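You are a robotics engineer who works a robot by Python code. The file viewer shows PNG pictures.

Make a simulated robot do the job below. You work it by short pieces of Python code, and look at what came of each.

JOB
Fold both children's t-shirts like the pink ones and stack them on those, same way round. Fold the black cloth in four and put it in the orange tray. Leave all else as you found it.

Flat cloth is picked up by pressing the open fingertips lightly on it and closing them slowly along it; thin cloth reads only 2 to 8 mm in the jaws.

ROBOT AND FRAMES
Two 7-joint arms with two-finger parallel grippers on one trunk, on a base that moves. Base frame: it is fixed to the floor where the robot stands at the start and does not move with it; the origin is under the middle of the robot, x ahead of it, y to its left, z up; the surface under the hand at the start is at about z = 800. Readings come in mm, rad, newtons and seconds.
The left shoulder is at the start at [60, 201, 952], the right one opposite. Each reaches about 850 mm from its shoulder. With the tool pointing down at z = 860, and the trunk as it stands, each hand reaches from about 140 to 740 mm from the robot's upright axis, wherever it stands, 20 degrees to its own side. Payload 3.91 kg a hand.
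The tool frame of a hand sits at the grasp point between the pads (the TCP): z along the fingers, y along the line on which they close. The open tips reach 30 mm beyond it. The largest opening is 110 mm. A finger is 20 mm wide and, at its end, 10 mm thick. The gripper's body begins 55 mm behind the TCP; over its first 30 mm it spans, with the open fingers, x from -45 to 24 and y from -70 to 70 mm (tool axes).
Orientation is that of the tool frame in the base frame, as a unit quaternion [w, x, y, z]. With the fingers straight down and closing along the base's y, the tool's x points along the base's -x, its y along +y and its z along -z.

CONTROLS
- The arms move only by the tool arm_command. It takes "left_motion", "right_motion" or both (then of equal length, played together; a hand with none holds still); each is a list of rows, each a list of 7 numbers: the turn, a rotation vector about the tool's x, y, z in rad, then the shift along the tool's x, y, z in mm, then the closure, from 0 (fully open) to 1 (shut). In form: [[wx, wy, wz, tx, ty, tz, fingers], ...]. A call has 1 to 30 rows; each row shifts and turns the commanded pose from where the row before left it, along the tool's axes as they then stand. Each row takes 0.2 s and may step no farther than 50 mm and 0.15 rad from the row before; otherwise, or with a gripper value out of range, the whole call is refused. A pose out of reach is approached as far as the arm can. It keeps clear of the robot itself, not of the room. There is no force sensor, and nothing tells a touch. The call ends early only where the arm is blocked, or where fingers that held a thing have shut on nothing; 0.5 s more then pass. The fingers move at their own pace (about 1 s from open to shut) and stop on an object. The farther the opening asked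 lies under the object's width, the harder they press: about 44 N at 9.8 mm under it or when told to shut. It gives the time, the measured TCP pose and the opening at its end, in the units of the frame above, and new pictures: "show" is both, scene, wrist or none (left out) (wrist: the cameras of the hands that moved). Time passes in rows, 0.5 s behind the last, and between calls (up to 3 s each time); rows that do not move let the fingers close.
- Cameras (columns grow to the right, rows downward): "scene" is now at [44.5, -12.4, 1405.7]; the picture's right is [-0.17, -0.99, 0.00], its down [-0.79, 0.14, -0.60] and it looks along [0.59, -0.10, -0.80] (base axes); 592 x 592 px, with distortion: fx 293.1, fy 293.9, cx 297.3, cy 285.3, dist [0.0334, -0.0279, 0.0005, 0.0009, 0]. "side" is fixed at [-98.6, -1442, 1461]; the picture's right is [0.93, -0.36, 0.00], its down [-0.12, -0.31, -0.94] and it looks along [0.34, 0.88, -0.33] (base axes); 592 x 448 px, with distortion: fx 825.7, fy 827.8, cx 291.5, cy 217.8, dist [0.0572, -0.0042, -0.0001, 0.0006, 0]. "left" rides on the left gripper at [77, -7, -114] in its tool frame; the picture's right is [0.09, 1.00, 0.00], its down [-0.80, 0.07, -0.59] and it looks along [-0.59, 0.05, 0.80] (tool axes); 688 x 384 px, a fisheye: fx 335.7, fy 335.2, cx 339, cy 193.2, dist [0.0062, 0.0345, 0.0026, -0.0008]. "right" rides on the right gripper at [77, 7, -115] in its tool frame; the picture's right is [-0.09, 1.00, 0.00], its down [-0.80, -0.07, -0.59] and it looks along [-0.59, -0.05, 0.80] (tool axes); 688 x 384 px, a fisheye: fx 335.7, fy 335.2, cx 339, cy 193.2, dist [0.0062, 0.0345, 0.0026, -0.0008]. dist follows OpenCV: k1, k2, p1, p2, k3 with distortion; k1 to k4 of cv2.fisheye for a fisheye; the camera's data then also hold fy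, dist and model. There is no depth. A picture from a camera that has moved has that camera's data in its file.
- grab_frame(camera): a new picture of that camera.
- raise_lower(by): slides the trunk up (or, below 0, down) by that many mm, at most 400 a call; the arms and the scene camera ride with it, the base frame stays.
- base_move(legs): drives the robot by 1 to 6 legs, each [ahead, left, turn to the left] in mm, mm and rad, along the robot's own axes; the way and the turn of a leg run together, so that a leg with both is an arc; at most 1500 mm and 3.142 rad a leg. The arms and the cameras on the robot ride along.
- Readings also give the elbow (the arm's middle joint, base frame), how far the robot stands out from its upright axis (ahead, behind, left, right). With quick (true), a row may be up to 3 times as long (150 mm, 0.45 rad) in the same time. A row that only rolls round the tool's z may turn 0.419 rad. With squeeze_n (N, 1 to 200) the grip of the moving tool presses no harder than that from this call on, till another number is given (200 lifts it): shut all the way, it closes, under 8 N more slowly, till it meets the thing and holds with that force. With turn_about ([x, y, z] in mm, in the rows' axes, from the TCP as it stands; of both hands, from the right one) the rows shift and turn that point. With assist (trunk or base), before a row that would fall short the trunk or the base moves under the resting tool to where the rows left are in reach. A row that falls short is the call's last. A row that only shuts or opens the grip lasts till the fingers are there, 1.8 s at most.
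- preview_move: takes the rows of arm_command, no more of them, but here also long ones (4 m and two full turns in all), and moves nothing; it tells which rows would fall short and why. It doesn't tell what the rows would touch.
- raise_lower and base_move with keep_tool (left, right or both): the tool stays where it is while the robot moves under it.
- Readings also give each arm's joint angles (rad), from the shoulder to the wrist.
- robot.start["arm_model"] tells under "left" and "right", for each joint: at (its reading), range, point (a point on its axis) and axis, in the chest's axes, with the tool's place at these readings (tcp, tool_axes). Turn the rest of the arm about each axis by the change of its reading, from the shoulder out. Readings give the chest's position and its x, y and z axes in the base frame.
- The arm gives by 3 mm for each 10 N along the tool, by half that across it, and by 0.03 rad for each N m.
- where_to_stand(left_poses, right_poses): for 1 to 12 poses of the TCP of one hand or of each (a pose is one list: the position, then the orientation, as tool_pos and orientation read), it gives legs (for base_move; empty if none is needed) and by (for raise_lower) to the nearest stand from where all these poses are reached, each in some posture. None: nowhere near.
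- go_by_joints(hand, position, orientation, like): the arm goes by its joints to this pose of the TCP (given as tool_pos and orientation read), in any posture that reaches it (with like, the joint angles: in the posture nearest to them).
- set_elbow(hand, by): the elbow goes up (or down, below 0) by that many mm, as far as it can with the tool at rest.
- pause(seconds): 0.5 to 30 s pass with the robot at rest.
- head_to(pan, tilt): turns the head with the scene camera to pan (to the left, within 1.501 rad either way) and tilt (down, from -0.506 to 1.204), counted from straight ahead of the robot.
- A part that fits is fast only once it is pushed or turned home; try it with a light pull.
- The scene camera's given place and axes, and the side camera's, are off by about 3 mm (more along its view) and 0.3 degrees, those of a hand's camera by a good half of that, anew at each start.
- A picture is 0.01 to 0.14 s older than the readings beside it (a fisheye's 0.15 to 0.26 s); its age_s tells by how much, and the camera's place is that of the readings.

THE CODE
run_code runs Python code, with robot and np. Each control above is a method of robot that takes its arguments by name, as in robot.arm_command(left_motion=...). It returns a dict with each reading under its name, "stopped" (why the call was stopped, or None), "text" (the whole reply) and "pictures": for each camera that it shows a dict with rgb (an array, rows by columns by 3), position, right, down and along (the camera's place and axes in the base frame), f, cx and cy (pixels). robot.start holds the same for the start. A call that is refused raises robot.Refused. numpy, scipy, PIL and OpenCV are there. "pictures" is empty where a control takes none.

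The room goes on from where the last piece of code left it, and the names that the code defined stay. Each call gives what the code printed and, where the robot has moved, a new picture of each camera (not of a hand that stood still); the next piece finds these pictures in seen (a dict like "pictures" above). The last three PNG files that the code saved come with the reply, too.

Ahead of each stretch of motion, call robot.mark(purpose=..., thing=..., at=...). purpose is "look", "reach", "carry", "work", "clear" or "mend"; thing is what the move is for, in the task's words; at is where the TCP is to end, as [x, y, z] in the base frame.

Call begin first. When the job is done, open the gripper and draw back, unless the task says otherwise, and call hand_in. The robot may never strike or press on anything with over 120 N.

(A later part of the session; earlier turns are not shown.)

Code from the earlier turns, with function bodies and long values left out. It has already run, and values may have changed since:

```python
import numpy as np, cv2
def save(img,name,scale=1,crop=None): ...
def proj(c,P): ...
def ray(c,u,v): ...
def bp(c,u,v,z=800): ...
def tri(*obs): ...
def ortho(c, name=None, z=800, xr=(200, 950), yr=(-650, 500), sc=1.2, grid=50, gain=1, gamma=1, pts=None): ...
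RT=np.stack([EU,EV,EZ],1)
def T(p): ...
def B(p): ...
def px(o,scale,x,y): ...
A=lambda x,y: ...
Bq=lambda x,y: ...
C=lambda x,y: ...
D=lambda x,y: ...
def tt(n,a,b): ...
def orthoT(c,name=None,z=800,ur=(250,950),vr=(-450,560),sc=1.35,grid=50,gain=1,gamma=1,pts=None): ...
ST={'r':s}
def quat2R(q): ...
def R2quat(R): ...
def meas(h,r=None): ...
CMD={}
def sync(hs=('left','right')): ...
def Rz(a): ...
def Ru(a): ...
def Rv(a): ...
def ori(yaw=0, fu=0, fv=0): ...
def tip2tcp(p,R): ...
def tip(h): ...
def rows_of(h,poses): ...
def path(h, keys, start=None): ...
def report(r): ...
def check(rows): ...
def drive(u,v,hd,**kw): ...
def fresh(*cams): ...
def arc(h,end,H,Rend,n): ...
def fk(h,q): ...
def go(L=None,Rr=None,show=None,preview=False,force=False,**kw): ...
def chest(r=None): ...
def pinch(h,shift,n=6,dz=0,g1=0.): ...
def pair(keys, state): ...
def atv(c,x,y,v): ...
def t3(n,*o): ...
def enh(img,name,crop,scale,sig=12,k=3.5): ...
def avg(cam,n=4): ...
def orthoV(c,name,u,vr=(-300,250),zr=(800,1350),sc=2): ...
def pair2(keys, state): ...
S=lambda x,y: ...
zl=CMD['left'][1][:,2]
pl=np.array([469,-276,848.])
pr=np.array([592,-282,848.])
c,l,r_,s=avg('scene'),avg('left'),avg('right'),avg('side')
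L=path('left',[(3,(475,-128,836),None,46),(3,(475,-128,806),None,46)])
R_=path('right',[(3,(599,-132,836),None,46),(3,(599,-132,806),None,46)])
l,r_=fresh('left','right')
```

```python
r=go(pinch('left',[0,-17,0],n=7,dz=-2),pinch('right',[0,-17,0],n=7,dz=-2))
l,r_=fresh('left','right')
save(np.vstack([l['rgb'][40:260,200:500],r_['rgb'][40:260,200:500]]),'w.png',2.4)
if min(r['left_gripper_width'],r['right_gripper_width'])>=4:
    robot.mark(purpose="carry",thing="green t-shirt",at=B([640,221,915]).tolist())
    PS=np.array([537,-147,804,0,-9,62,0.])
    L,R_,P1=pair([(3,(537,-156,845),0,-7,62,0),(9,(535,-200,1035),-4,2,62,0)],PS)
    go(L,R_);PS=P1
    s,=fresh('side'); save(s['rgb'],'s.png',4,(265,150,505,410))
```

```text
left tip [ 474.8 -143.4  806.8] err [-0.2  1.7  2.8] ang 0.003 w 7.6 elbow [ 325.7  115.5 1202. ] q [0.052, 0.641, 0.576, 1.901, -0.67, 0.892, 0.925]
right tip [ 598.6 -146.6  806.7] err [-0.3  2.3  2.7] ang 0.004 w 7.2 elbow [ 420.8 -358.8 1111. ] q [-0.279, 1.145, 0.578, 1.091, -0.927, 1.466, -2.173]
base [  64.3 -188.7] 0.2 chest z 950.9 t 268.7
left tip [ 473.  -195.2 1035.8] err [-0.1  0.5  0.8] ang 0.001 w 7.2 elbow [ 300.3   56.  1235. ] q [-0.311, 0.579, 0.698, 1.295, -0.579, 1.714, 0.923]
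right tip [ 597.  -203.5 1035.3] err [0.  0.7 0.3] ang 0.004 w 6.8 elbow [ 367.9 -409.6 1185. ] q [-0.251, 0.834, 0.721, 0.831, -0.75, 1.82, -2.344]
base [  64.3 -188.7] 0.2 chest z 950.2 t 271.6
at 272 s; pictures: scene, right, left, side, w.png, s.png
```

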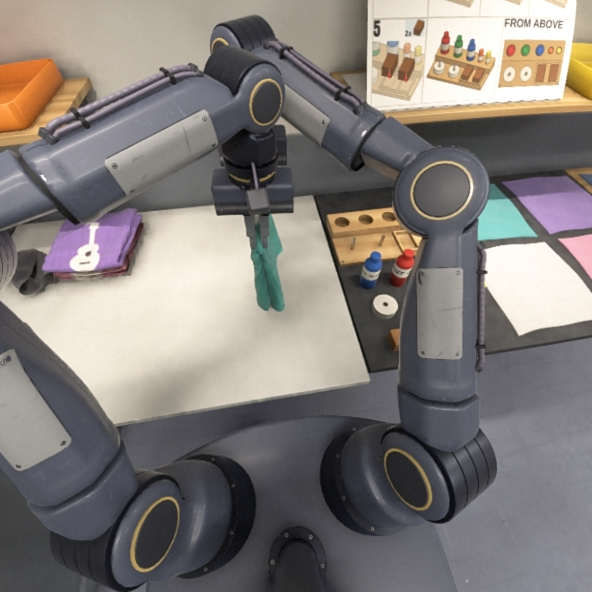

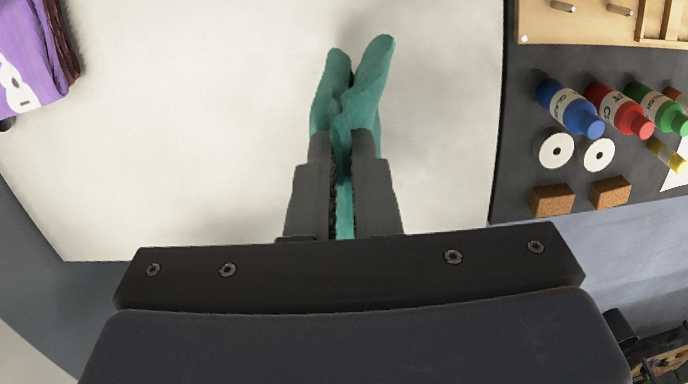

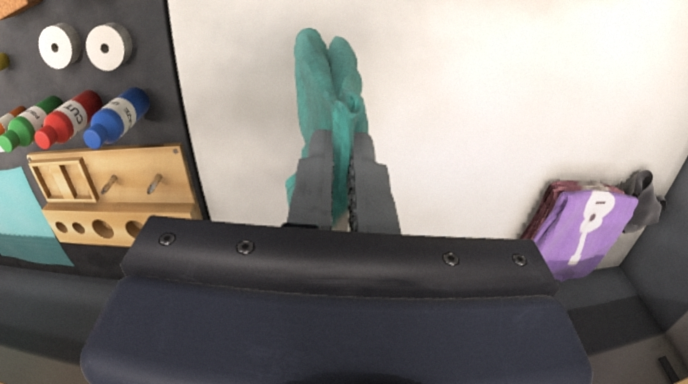

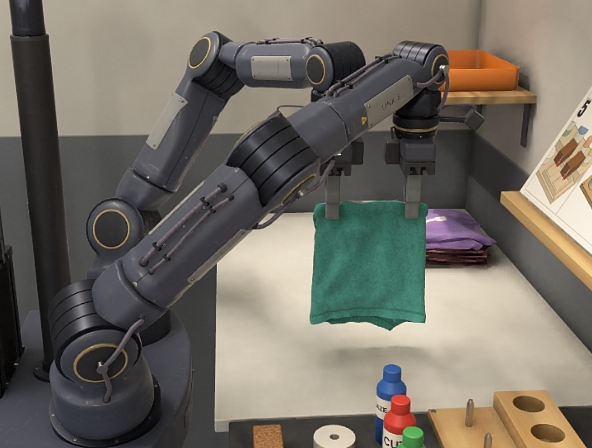

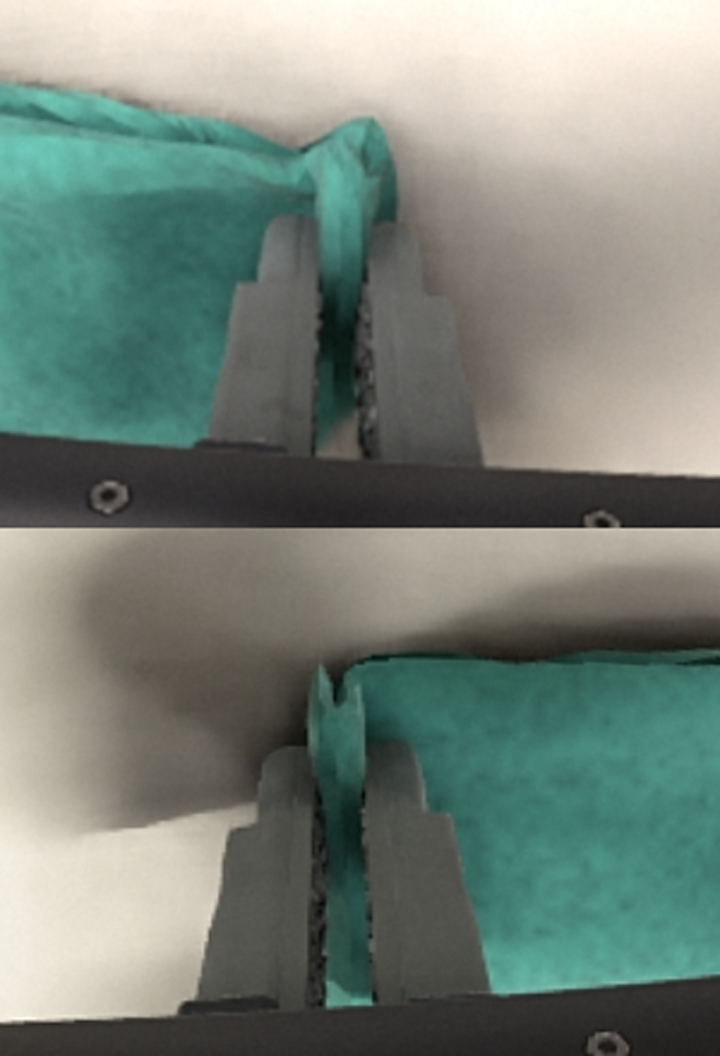

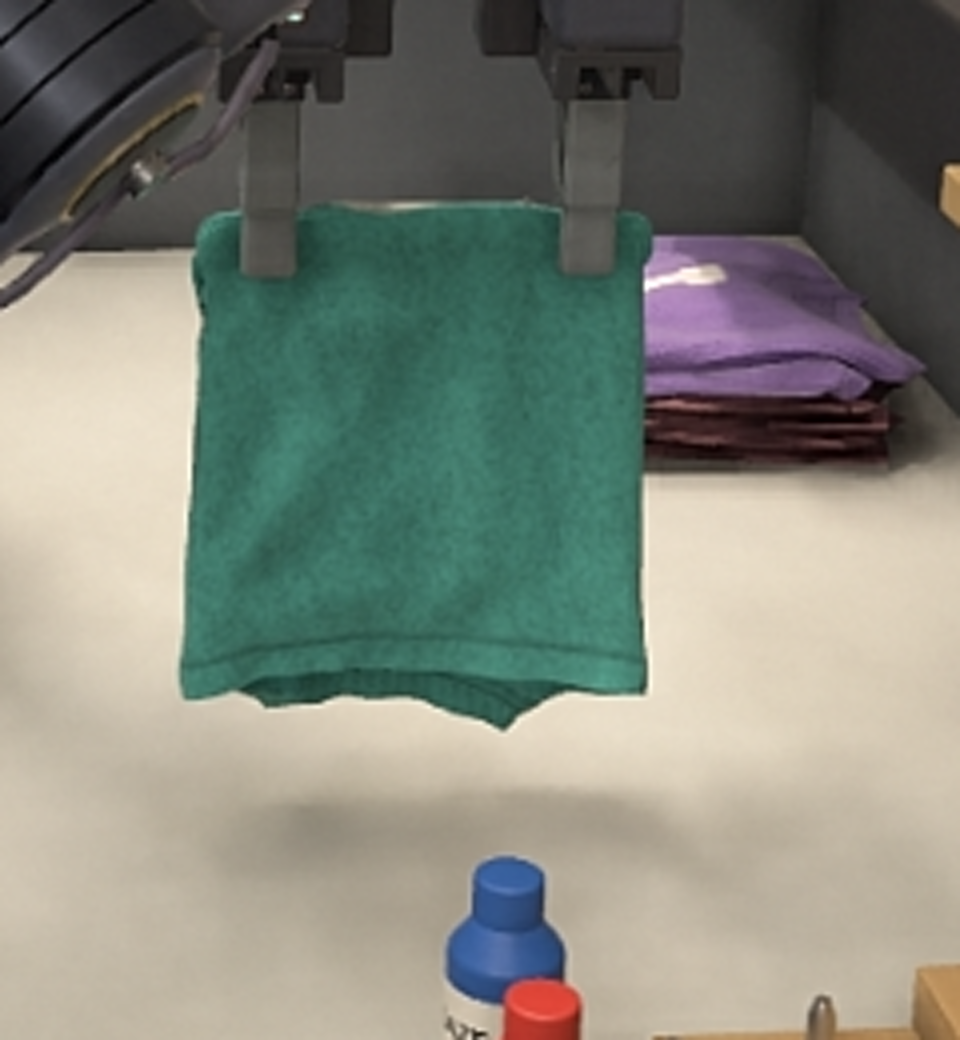

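```python
KT=[(10,(560,-150,1068),-42,30,62,0),(13,(625,-47,1090),-90,78,62,0)]
L,R_,P1=pair(KT,PS); go(L,R_,preview=True)
```

```text
left 23 rows; max (15.0, 0.096)
right 23 rows; max (11.4, 0.096)
every row is in reach
at 273 s; pictures: scene, side
```

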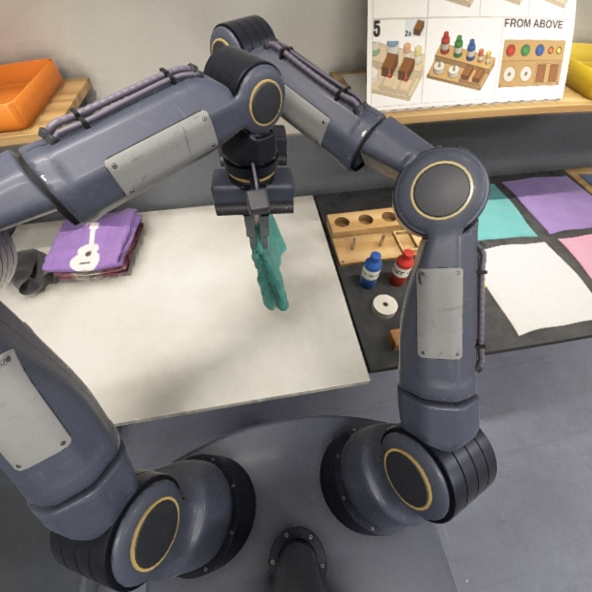

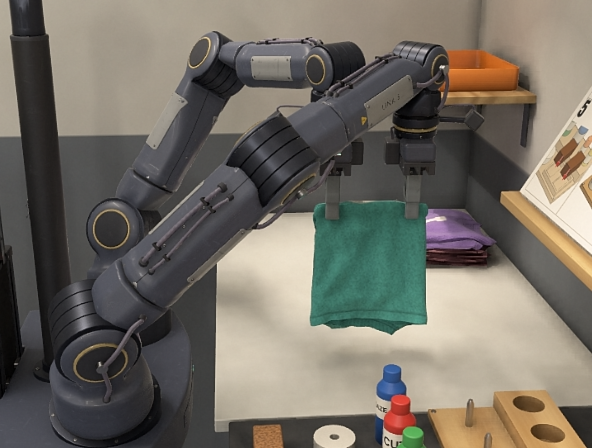

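```python
go(L,R_);PS=P1
c,l,r_,s=fresh('scene','left','right','side'); save(s['rgb'],'s.png',4,(265,60,545,320))
```

```text
left tip [ 624.3   15.4 1091.6] err [-0.7  0.4  1.6] ang 0.002 w 7.2 elbow [ 131.   129.7 1267. ] q [0.22, 0.021, 0.459, 2.082, -2.367, 0.445, 0.541]
right tip [ 624.8 -108.7 1089.7] err [-0.2  0.3 -0.3] ang 0.005 w 6.4 elbow [ 273.1 -373.6 1254. ] q [-0.684, 0.599, 0.278, 1.689, -1.911, 1.098, 0.318]
base [  64.3 -188.7] 0.2 chest z 950.1 t 278.5
at 279 s; pictures: scene, right, left, side, s.png
```

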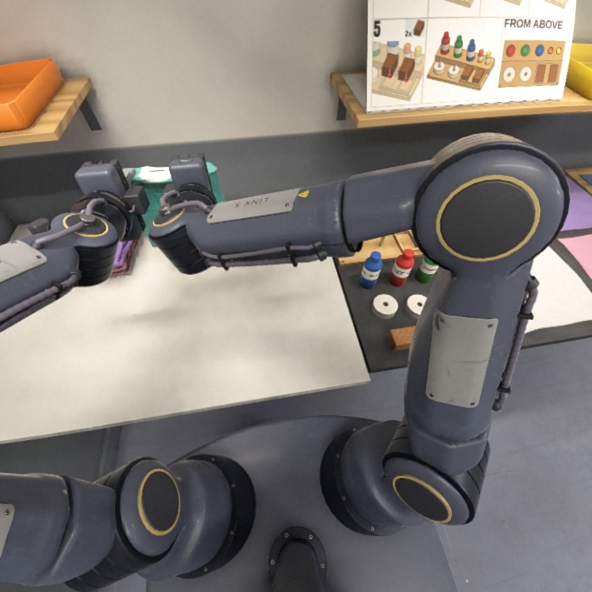

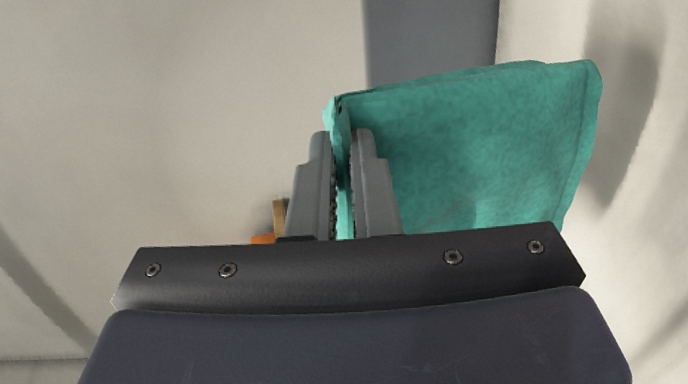

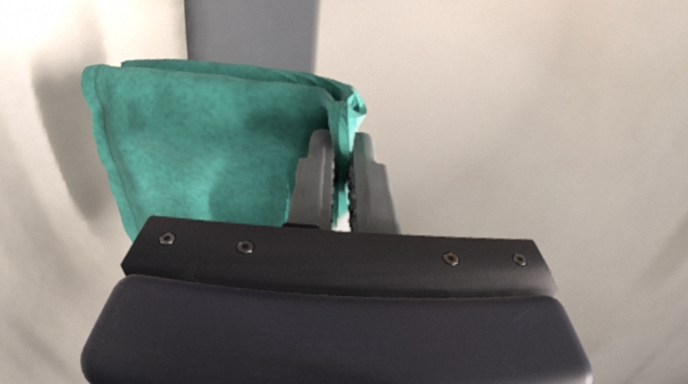

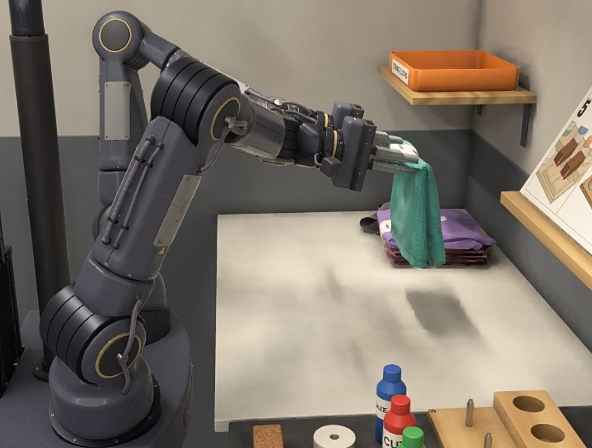

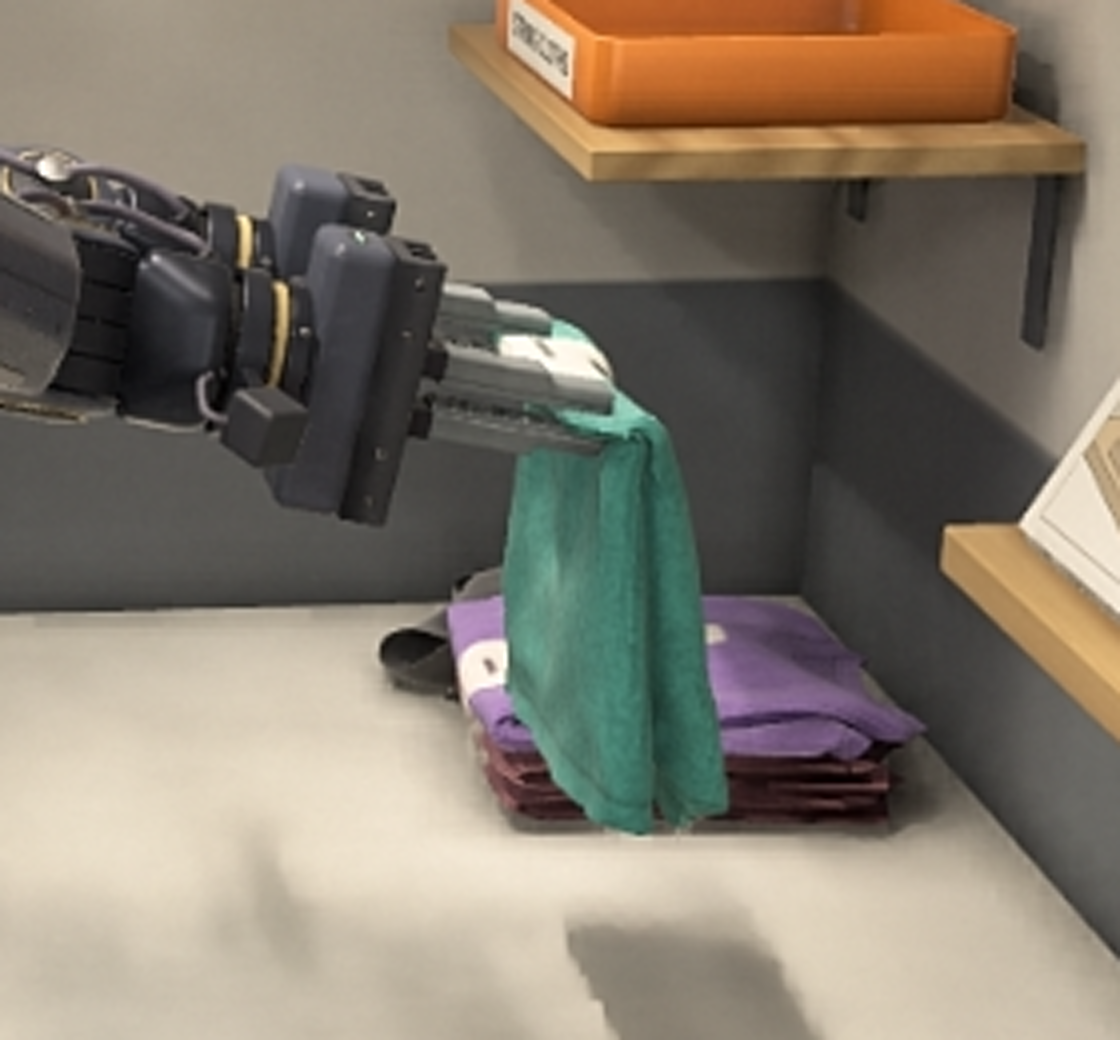

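```python
s,r_,l=fresh('side','right','left')
print('hem corner',atv(s,425,268,-135),'collar side',atv(s,446,263,-135),'neck',atv(s,436,267,-97))
t3('hem R',(s,425,268),(r_,597,66))
for n,(x,y) in dict(top1=(690,720),top2=(790,700),top3=(860,715),tipc=(924,730),fold=(500,740)).items():
    print(n,atv(s,265+x/4,60+y/4,135))
print('shelf under',atv(s,265+588/4,60+180/4,115), atv(s,265+1085/4,60+172/4,115))
```

```text
hem corner [ 644.5 -135.   914.4] collar side [ 680.3 -135.   922.3] neck [674.  -97.  899.3]
hem R [ 639.1 -135.9  910.7] [6.6, 6.6]
top1 [738.3 135.  859.7]
top2 [789.5 135.  869. ]
top3 [826.5 135.  859.7]
tipc [860.5 135.  850.4]
fold [640.6 135.  852. ]
shelf under [ 667.   115.  1142.9] [ 907.5  115.  1141.7]
at 280 s; pictures: none, as the robot has not moved
```

```python
drive(64,79,0)
a,b=tip('left'),tip('right');print(a,b)
d=a-b;psi=np.degrees(np.arctan2(-d[1],-d[0]));print(psi)
PS=np.array([*(a+b)/2,psi,78,62,0])
KI=[(6,(690,220,1072),-90,94,62,0),(7,(828,220,1065),-90,97,62,0)]
L,R_,P1=pair(KI,PS); go(L,R_,preview=True)
for p,R,g in R_:
    cs=np.array([p+R@np.array([0,y,z]) for y in(-70,70) for z in(-55,-115)]);k=cs[:,2].argmax();print((p+30*R[:,2]).round(),cs[k].round(),cs[:,0].max().round())
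```

```text
left tip [ 624.9  283.9 1091.2] err [0. 0. 0.] ang 0.000 w 7.2 elbow [ 132.   398.7 1267. ] q [0.222, 0.021, 0.457, 2.082, -2.37, 0.445, 0.543]
right tip [ 625.3  159.6 1089.7] err [0. 0. 0.] ang 0.000 w 6.4 elbow [ 271.9 -104.3 1254. ] q [-0.684, 0.599, 0.278, 1.688, -1.911, 1.098, 0.316]
base [64.7 77.9] 0.0 chest z 950.1 t 282.1
[ 624.87749806  283.90443335 1091.1551716 ] [ 625.2562857   159.59830793 1089.6809447 ]
-89.82540790852323
left 13 rows; max (24.0, 0.064)
right 13 rows; max (24.0, 0.063)
left hand would fall short: row 7, 8, 9, 10, 11, 12, 13 (row 7: joint 5 at its end (1 is at the shoulder); short by 15.0 mm and 0.017 rad; another posture of the arm reaches the last pose; with assist the robot looks for a place from which the rows are in reach)
[ 633.  159. 1086.] [ 499.  159. 1177.] 559.0
[ 642.  159. 1083.] [ 503.  159. 1165.] 563.0
[ 652.  159. 1079.] [ 509.  158. 1154.] 569.0
[ 664.  158. 1076.] [ 578.  158. 1145.] 580.0
[ 676.  158. 1074.] [ 588.  158. 1140.] 595.0
[ 690.  158. 1072.] [ 600.  158. 1136.] 610.0
[ 705.  158. 1070.] [ 614.  158. 1133.] 626.0
[ 722.  158. 1069.] [ 630.  158. 1131.] 643.0
[ 740.  158. 1068.] [ 648.  158. 1129.] 663.0
[ 760.  158. 1067.] [ 668.  158. 1127.] 683.0
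[ 781.  158. 1066.] [ 689.  158. 1125.] 705.0
[ 804.  158. 1065.] [ 711.  158. 1124.] 728.0
[ 828.  158. 1065.] [ 735.  158. 1124.] 752.0
at 282 s; pictures: scene, right, left, side
```

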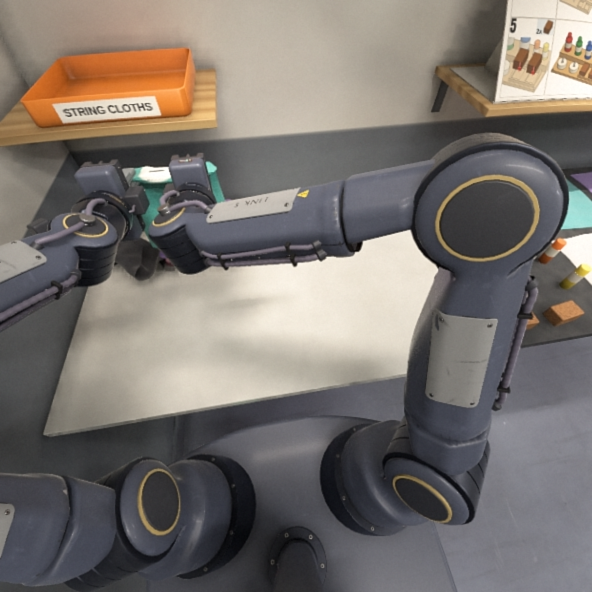

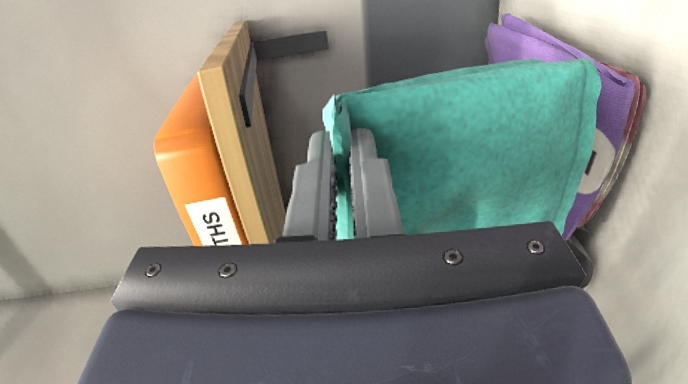

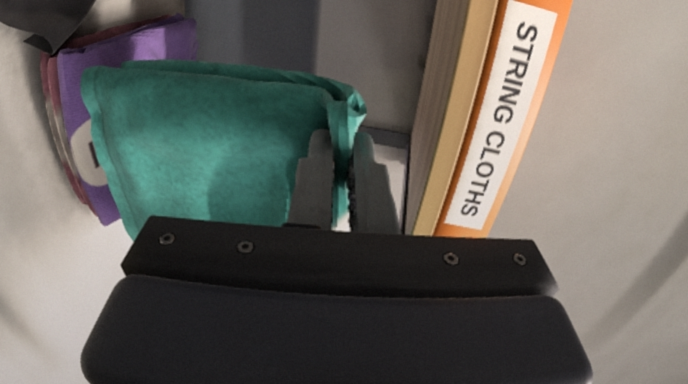

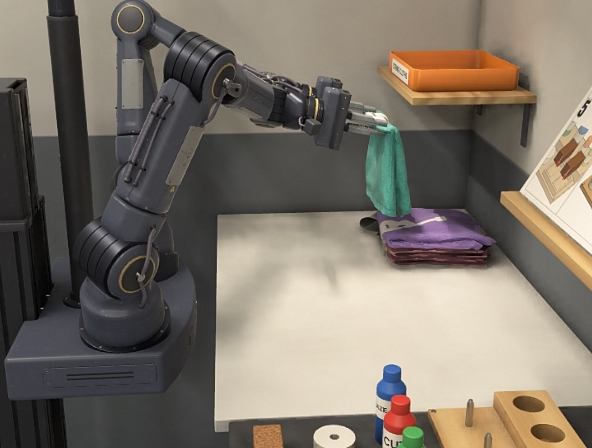

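```python
print([j['range'] for j in robot.start['arm_model']['left']['joints']] if 'joints' in robot.start['arm_model']['left'] else robot.start['arm_model']['left'].keys())
def pv(L,R_):
    n=len(L);k=int(np.ceil(n/30));idx=list(range(n-1,-1,-k))[::-1]
    a={}
    if L is not None: a['left_motion']=rows_of('left',[L[i] for i in idx])
    if R_ is not None: a['right_motion']=rows_of('right',[R_[i] for i in idx])
    return robot.preview_move(**a)['text'][:230]
for t1,t2,z1,z2 in((86,90,1062,1059),(88,92,1064,1061),(90,94,1066,1063),(90,97,1066,1065),(84,88,1060,1056)):
    L,R_,P1=pair([(6,(700,220,z1),-90,t1,62,0),(7,(828,220,z2),-90,t2,62,0)],PS);print(t1,t2,pv(L,R_))
```

```text
dict_keys(['at', 'range', 'point', 'axis', 'slides', 'tcp', 'tool_axes'])
86 90 every row is in reach
88 92 left hand would fall short: row 12 (row 12: joint 5 at its end (1 is at the shoulder); short by 10.0 mm and 0.0 rad; another posture of the arm reaches the last pose; with assist the robot looks for a place from which the rows are
90 94 left hand would fall short: row 10, 11, 12, 13 (row 10: joint 5 at its end (1 is at the shoulder); short by 14.0 mm and 0.017 rad; another posture of the arm reaches the last pose; with assist the robot looks for a place from whic
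90 97 left hand would fall short: row 9, 10, 11, 12, 13 (row 9: joint 5 at its end (1 is at the shoulder); short by 17.0 mm and 0.017 rad; another posture of the arm reaches the last pose; with assist the robot looks for a place from wh
84 88 every row is in reach
at 283 s; pictures: scene, side
```

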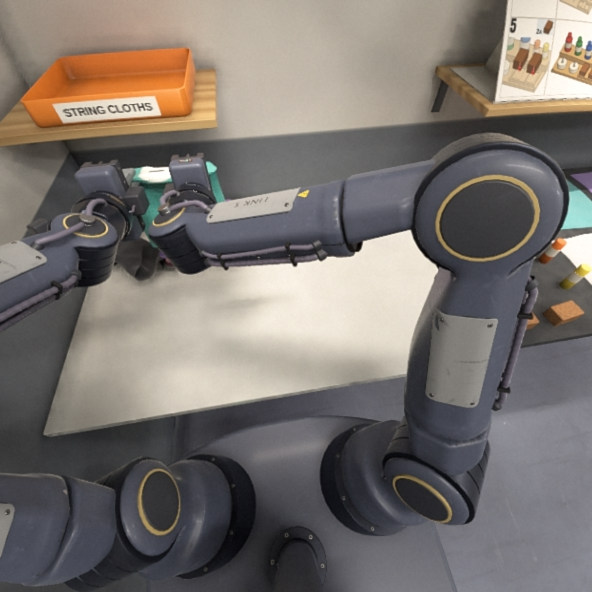

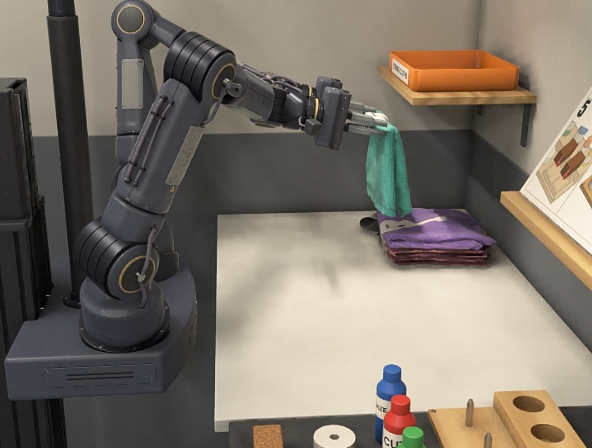

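```python
r_,l,s=avg('right'),avg('left'),avg('side')
save(r_['rgb'],'r.png',5,(170,10,350,170))
def atz(c,x,y,z): return T(bp(c,x,y,z))
print('cam',T(r_['position']))
for n,(x,y) in dict(a=(247,125),b=(251,123),c=(257,57),d=(254,50)).items(): print(n,atz(r_,x,y,1143),atz(r_,x,y,1136),atv(r_,x,y,150))
print('shelf corner',atv(r_,217,66,115),atv(r_,201,70,115),atv(r_,247,21,115))
```

```text
cam [ 482.    82.7 1113.5]
a [ 721.3  180.  1143. ] [ 664.5  156.9 1136. ] [ 647.5  150.  1133.9]
b [ 751.8  191.3 1143. ] [ 687.8  165.6 1136. ] [ 649.1  150.  1131.8]
c [1055.   195.6 1143. ] [ 919.   168.8 1136. ] [ 823.4  150.  1131.1]
d [1004.   173.8 1143. ] [ 880.2  152.2 1136. ] [ 867.6  150.  1135.3]
shelf corner [ 643.6  115.  1141.4] [ 642.7  115.  1149.3] [ 857.5  115.  1136.8]
at 283 s; pictures: r.png
```

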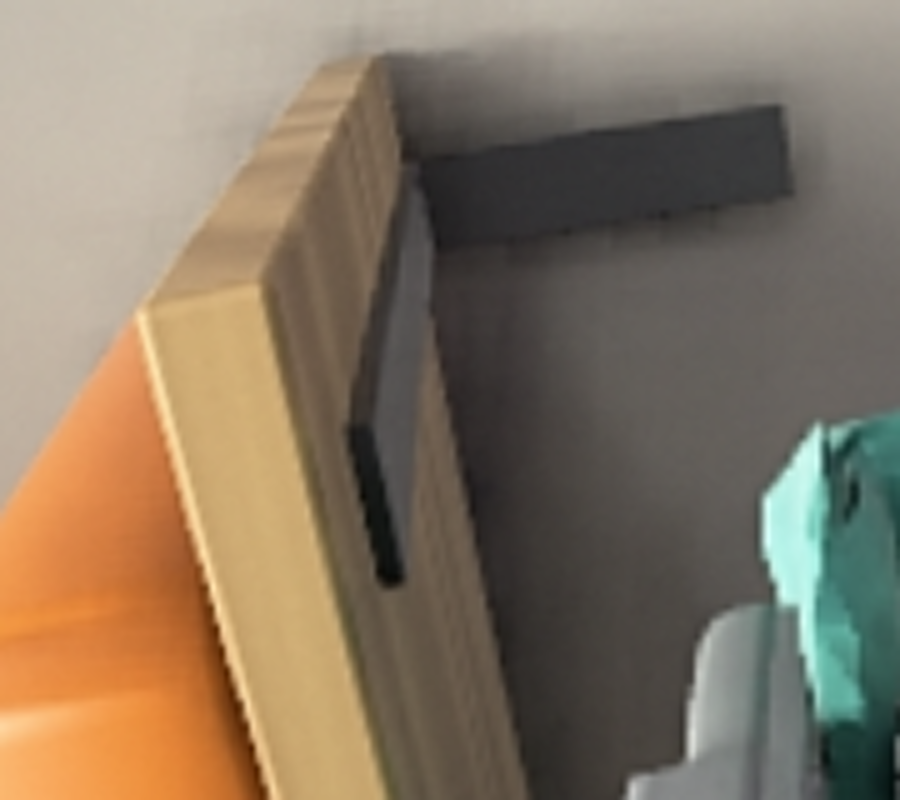

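```python
KI=[(5,(690,220,1074),-90,85,62,0),(3,(745,220,1060),-90,89,62,0),(6,(826,220,1056),-90,90,62,0)]
L,R_,P1=pair(KI,PS)
for p,R,g in R_[5:]:
    cs=np.array([p+R@np.array([0,y,z]) for y in(-70,70) for z in(-55,-115)]);print((p+30*R[:,2]).round(),cs[:,2].max().round(),cs[:,0].max().round())
go(L,R_);PS=P1
c,l,r_,s=fresh('scene','left','right','side'); save(s['rgb'],'s.png',5,(350,70,545,280))
```

```text
[ 708.  158. 1069.] 1147.0 627.0
[ 727.  158. 1063.] 1138.0 644.0
[ 745.  158. 1060.] 1133.0 661.0
[ 761.  158. 1059.] 1131.0 676.0
[ 775.  158. 1058.] 1129.0 691.0
[ 790.  158. 1057.] 1128.0 705.0
[ 803.  158. 1056.] 1127.0 718.0
[ 815.  158. 1056.] 1126.0 730.0
[ 826.  158. 1056.] 1126.0 741.0
left tip [ 825.9  282.4 1055.7] err [-0.1  0.4 -0.3] ang 0.002 w 7.2 elbow [ 342.4  452.5 1144. ] q [0.41, 0.775, 0.777, 1.503, -2.857, 0.663, 0.471]
right tip [ 825.8  158.9 1055.9] err [-0.2  0.9 -0.2] ang 0.002 w 6.4 elbow [ 377.3  -47.6 1161. ] q [-0.511, 1.033, 0.124, 1.115, -2.325, 0.833, 0.473]
base [64.8 78.2] 0.0 chest z 949.7 t 286.1
at 287 s; pictures: scene, right, left, side, s.png
```

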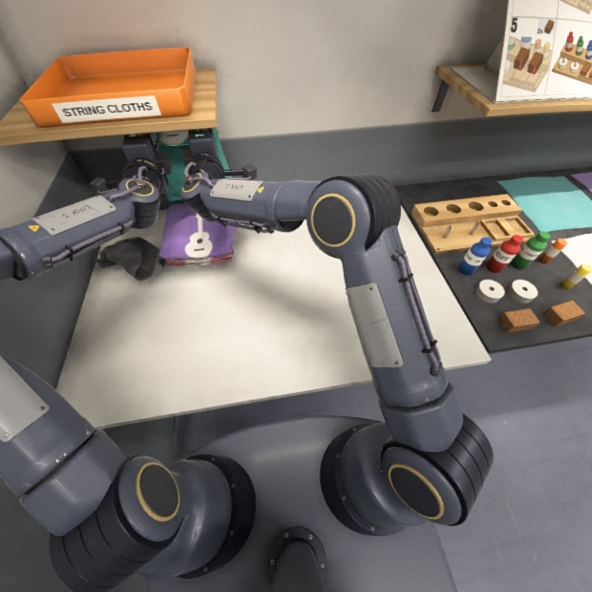

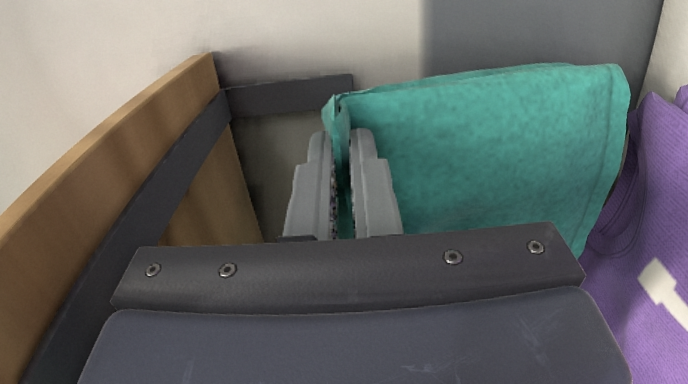

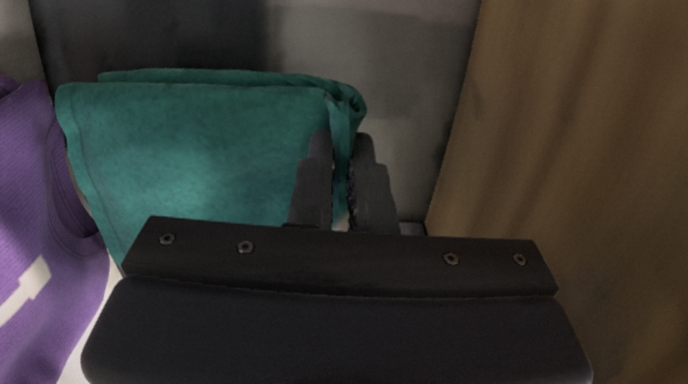

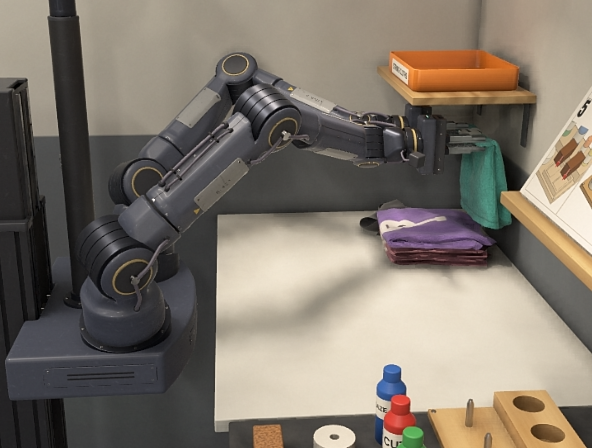

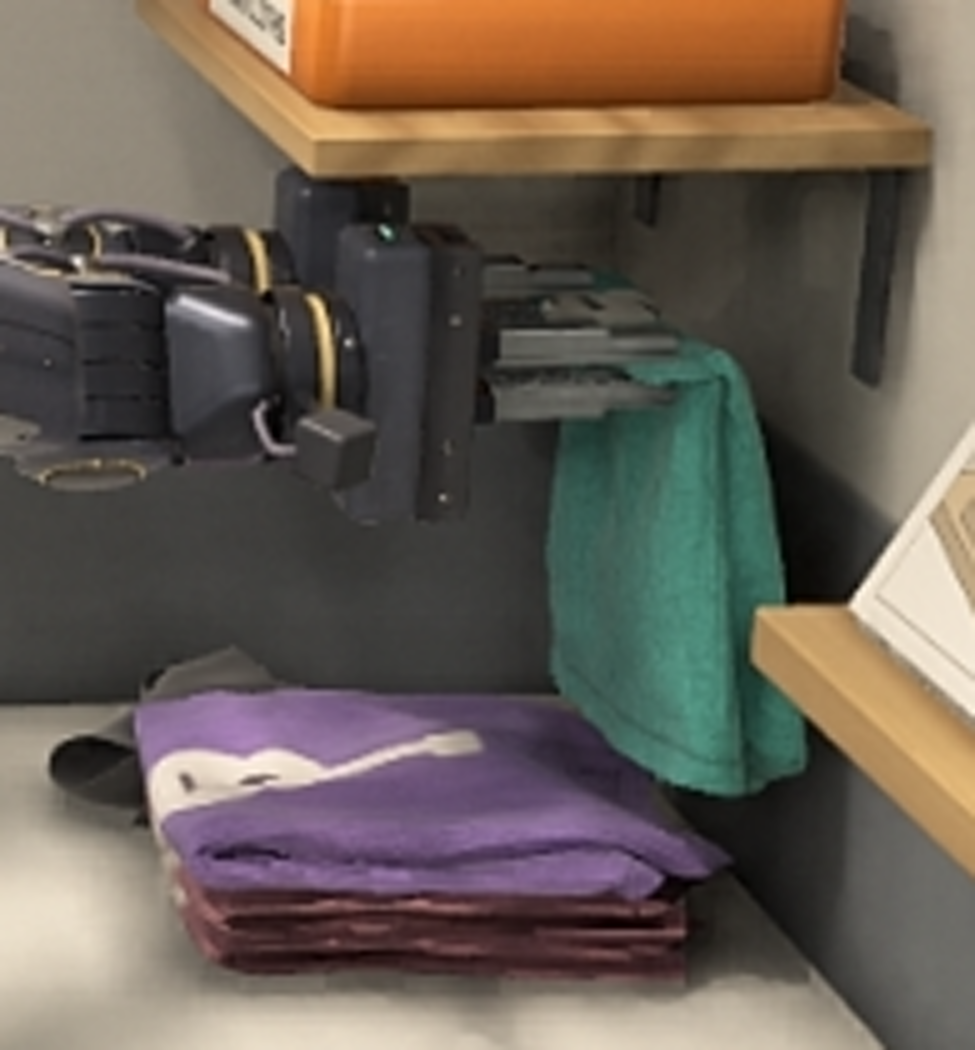

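```python
r_,l,s,c=avg('right'),avg('left'),avg('side'),avg('scene')
save(s['rgb'],'s.png',8,(430,150,540,270))
print('hem',atv(s,497,229.4,133),'collar side',atv(s,511,224.5,135))
t3('hemR',(r_,618,66),(s,497,229.4))
print('hemL',atv(l,58,88,308), 'purple L corner',T(bp(l,42,80,850)))
print('purple R',T(bp(r_,688,88,850)),T(bp(r_,650,93,850)))
print(robot.start['arm_model']['left']['range'])
print({k:v for k,v in ST['r'].items() if k not in('text','pictures')})
```

```text
hem [859.5 133.  879.7] collar side [888.4 135.  888.7]
hemR [854.9 125.5 880.5] [2.7, 2.7]
hemL [831.4 308.  894.3] purple L corner [861.1 304.6 850. ]
purple R [818.1 125.  850. ] [845.4 139.5 850. ]
[[-2.25147, 2.25147], [-1.46608, 2.05949], [-2.56563, 2.56563], [0.03491, 2.6529], [-2.86234, 2.86234], [-2.00713, 2.00713], [-3.00197, 3.00197]]
{'stopped': None, 'time_s': 286.1, 'left_tool_pos': [843.1, 49.1, 1055.7], 'left_orientation': [0.565, 0.566, 0.424, 0.425], 'left_gripper_width': 7.2, 'left_joint angles': [0.41, 0.775, 0.777, 1.503, -2.857, 0.663, 0.471], 'left_elbow': [455.0, 339.0, 1144.0], 'right_tool_pos': [808.5, -69.4, 1055.8], 'right_orientation': [-0.425, 0.424, -0.565, 0.566], 'right_gripper_width': 6.4, 'right_joint angles': [-0.511, 1.033, 0.124, 1.115, -2.325, 0.833, 0.473], 'right_elbow': [349.0, -151.0, 1161.0], "left joints allow a turn about the tool's z of": [2.967, -2.793], "right joints allow a turn about the tool's z of": [2.618, -2.793], 'trunk travel left (down, up)': [-394.0, 196.0], 'robot x, y, heading': [84.0, 57.0, -0.282], 'stands out': [760.0, 290.0, 460.0, 300.0], 'chest position': [87.2, 58.8, 949.7], 'chest axes': [[0.9599, -0.2803, -0.0027], [0.2803, 0.9599, -0.0009], [0.0028, 0.0002, 1.0]], 'head pan, tilt': [-0.171, 0.93]}
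at 288 s; pictures: s.png
```

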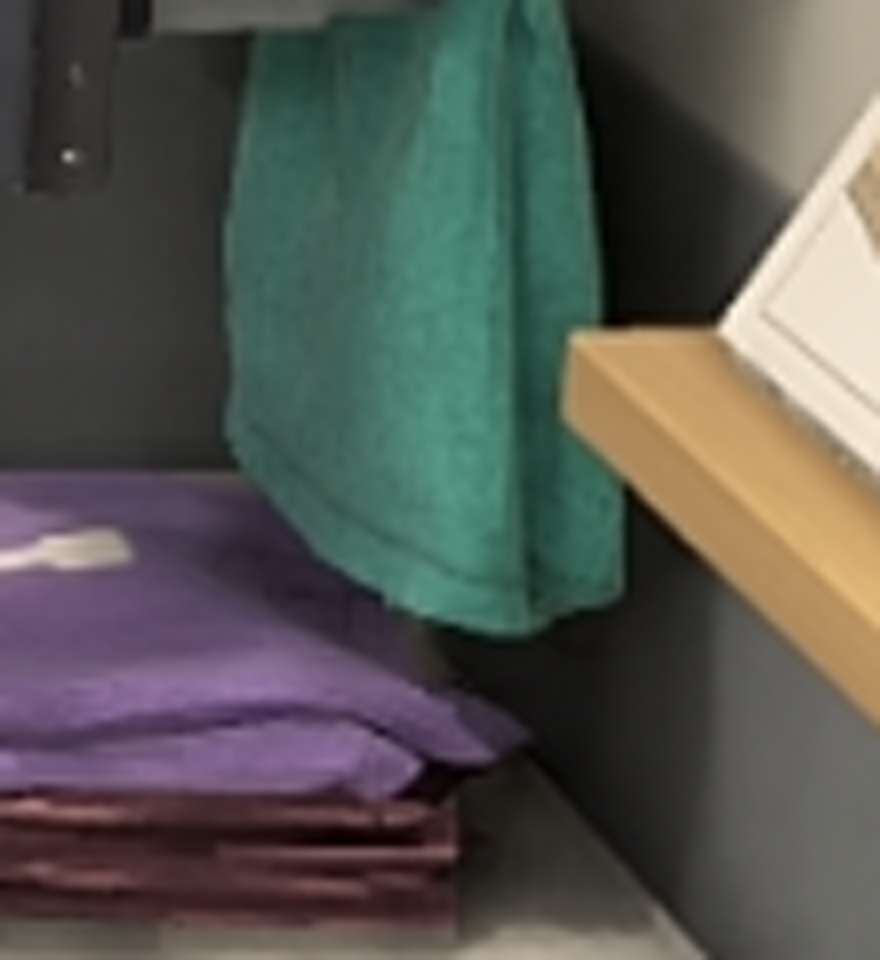

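```python
def atu(c,x,y,u):
    d=ray(c,x,y)@RT;o=c['position']@RT;return (o+d*(u-o[0])/d[0]).round(1)
save(s['rgb'],'s.png',3,(60,0,560,260))
save(c['rgb'],'c.png',2,(0,0,300,592))
print(atu(s,472,135,906),atu(s,481,10,906),atu(c,64,143,906),atu(l,40,60,906))
print(ST['r']['text'][:1500])
```

```text
[906.  492.8 988.4] [ 906.   498.8 1278.9] [ 906.   507.7 1030.9] [906.  308.9 804.4]
time_s: 286.1
left_tool_pos: [843.1, 49.1, 1055.7]
left_orientation: [0.565, 0.566, 0.424, 0.425]
left_gripper_width: 7.2
left_joint angles: [0.41, 0.775, 0.777, 1.503, -2.857, 0.663, 0.471]
left_elbow: [455.0, 339.0, 1144.0]
right_tool_pos: [808.5, -69.4, 1055.8]
right_orientation: [-0.425, 0.424, -0.565, 0.566]
right_gripper_width: 6.4
right_joint angles: [-0.511, 1.033, 0.124, 1.115, -2.325, 0.833, 0.473]
right_elbow: [349.0, -151.0, 1161.0]
left joints allow a turn about the tool's z of: [2.967, -2.793]
right joints allow a turn about the tool's z of: [2.618, -2.793]
trunk travel left (down, up): [-394.0, 196.0]
robot x, y, heading: [84.0, 57.0, -0.282]
stands out: [760.0, 290.0, 460.0, 300.0]
chest position: [87.2, 58.8, 949.7]
chest axes: [[0.9599, -0.2803, -0.0027], [0.2803, 0.9599, -0.0009], [0.0028, 0.0002, 1.0]]
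head pan, tilt: [-0.171, 0.93]
at 288 s; pictures: s.png, c.png
```

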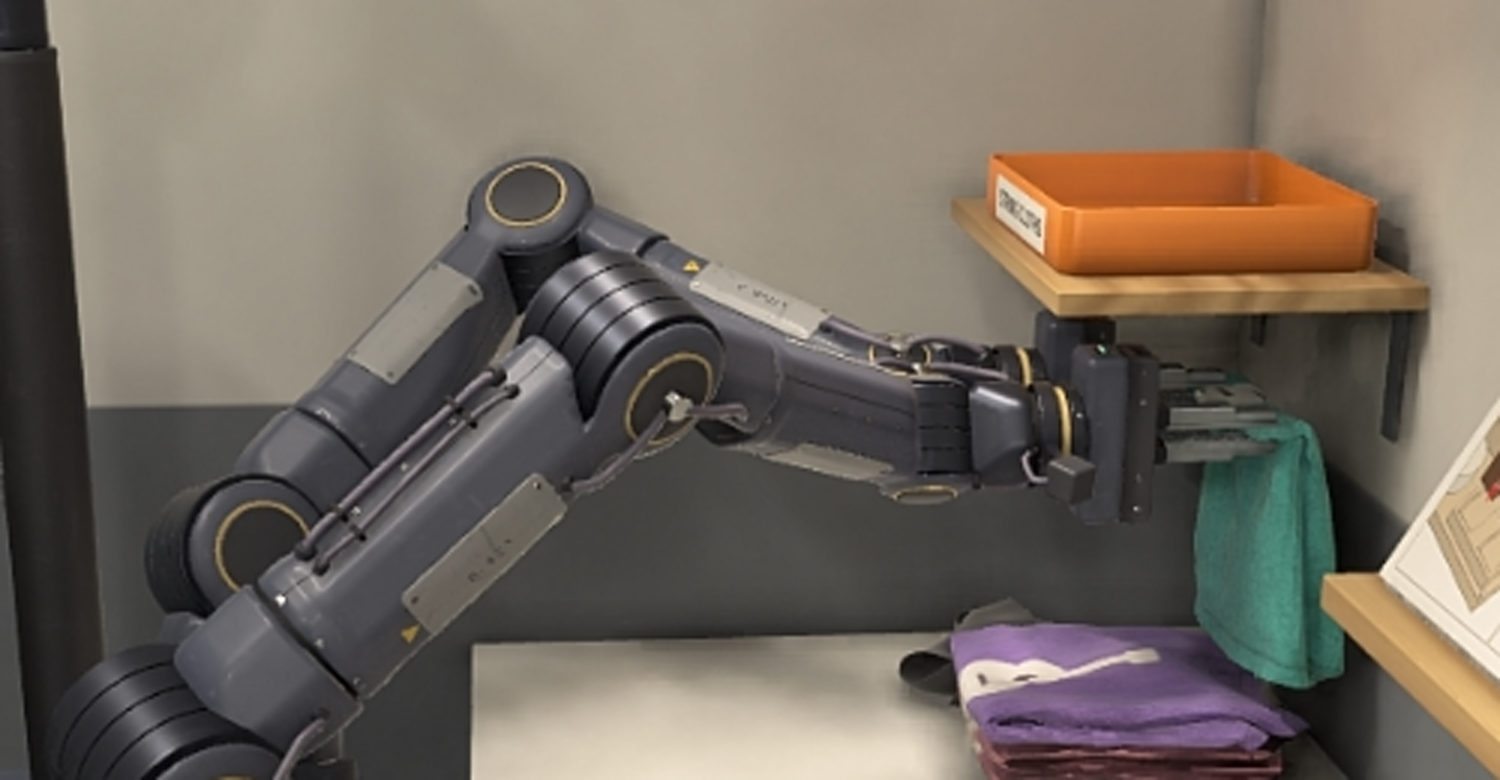

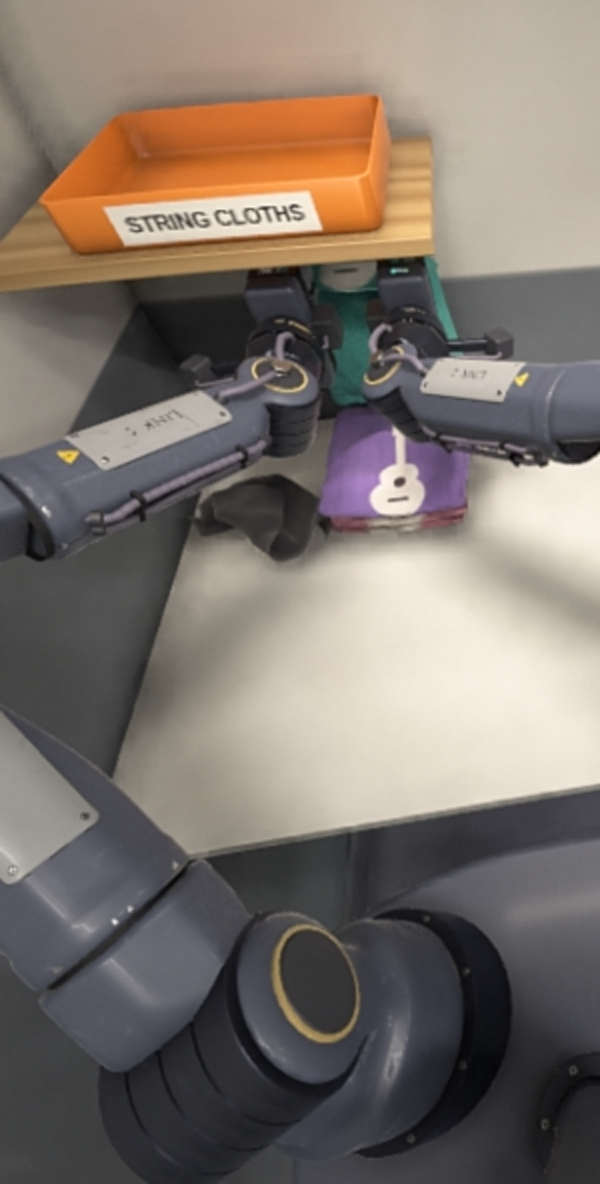

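```python
L,R_,P1=pair([(4,(818,220,1038),-90,81,62,0)],PS)
go(L,R_);PS=P1
r=robot.set_elbow(hand='left',by=55);ST['r']=r;report(r);print(r['stands out'])
s,=fresh('side');save(s['rgb'],'s.png',5,(350,90,545,280))
```

```text
left tip [ 818.   281.7 1038.4] err [-0.  -0.4  0.3] ang 0.003 w 7.2 elbow [ 329.8  438.4 1168. ] q [0.344, 0.698, 0.677, 1.504, -2.559, 0.564, 0.316]
right tip [ 818.1  158.5 1038. ] err [0.1 0.5 0. ] ang 0.001 w 6.4 elbow [ 372.9  -54.1 1169. ] q [-0.508, 1.002, 0.159, 1.115, -2.094, 0.78, 0.272]
base [64.7 78. ] 0.0 chest z 949.8 t 289.6
left tip [ 818.   281.5 1038.1] err [ 0.  -0.6  0. ] ang 0.003 w 7.2 elbow [ 316.5  358.5 1218. ] q [-0.099, 0.606, -0.009, 1.504, -2.779, 0.419, 0.908]
right tip [ 818.   158.5 1037.9] err [ 0.   0.4 -0.1] ang 0.001 w 6.4 elbow [ 373.9  -53.8 1169. ] q [-0.508, 1.004, 0.159, 1.117, -2.098, 0.782, 0.276]
base [64.7 78. ] 0.0 chest z 950.5 t 291.2
[760.0, 290.0, 350.0, 300.0]
at 291 s; pictures: scene, right, left, side, s.png
```

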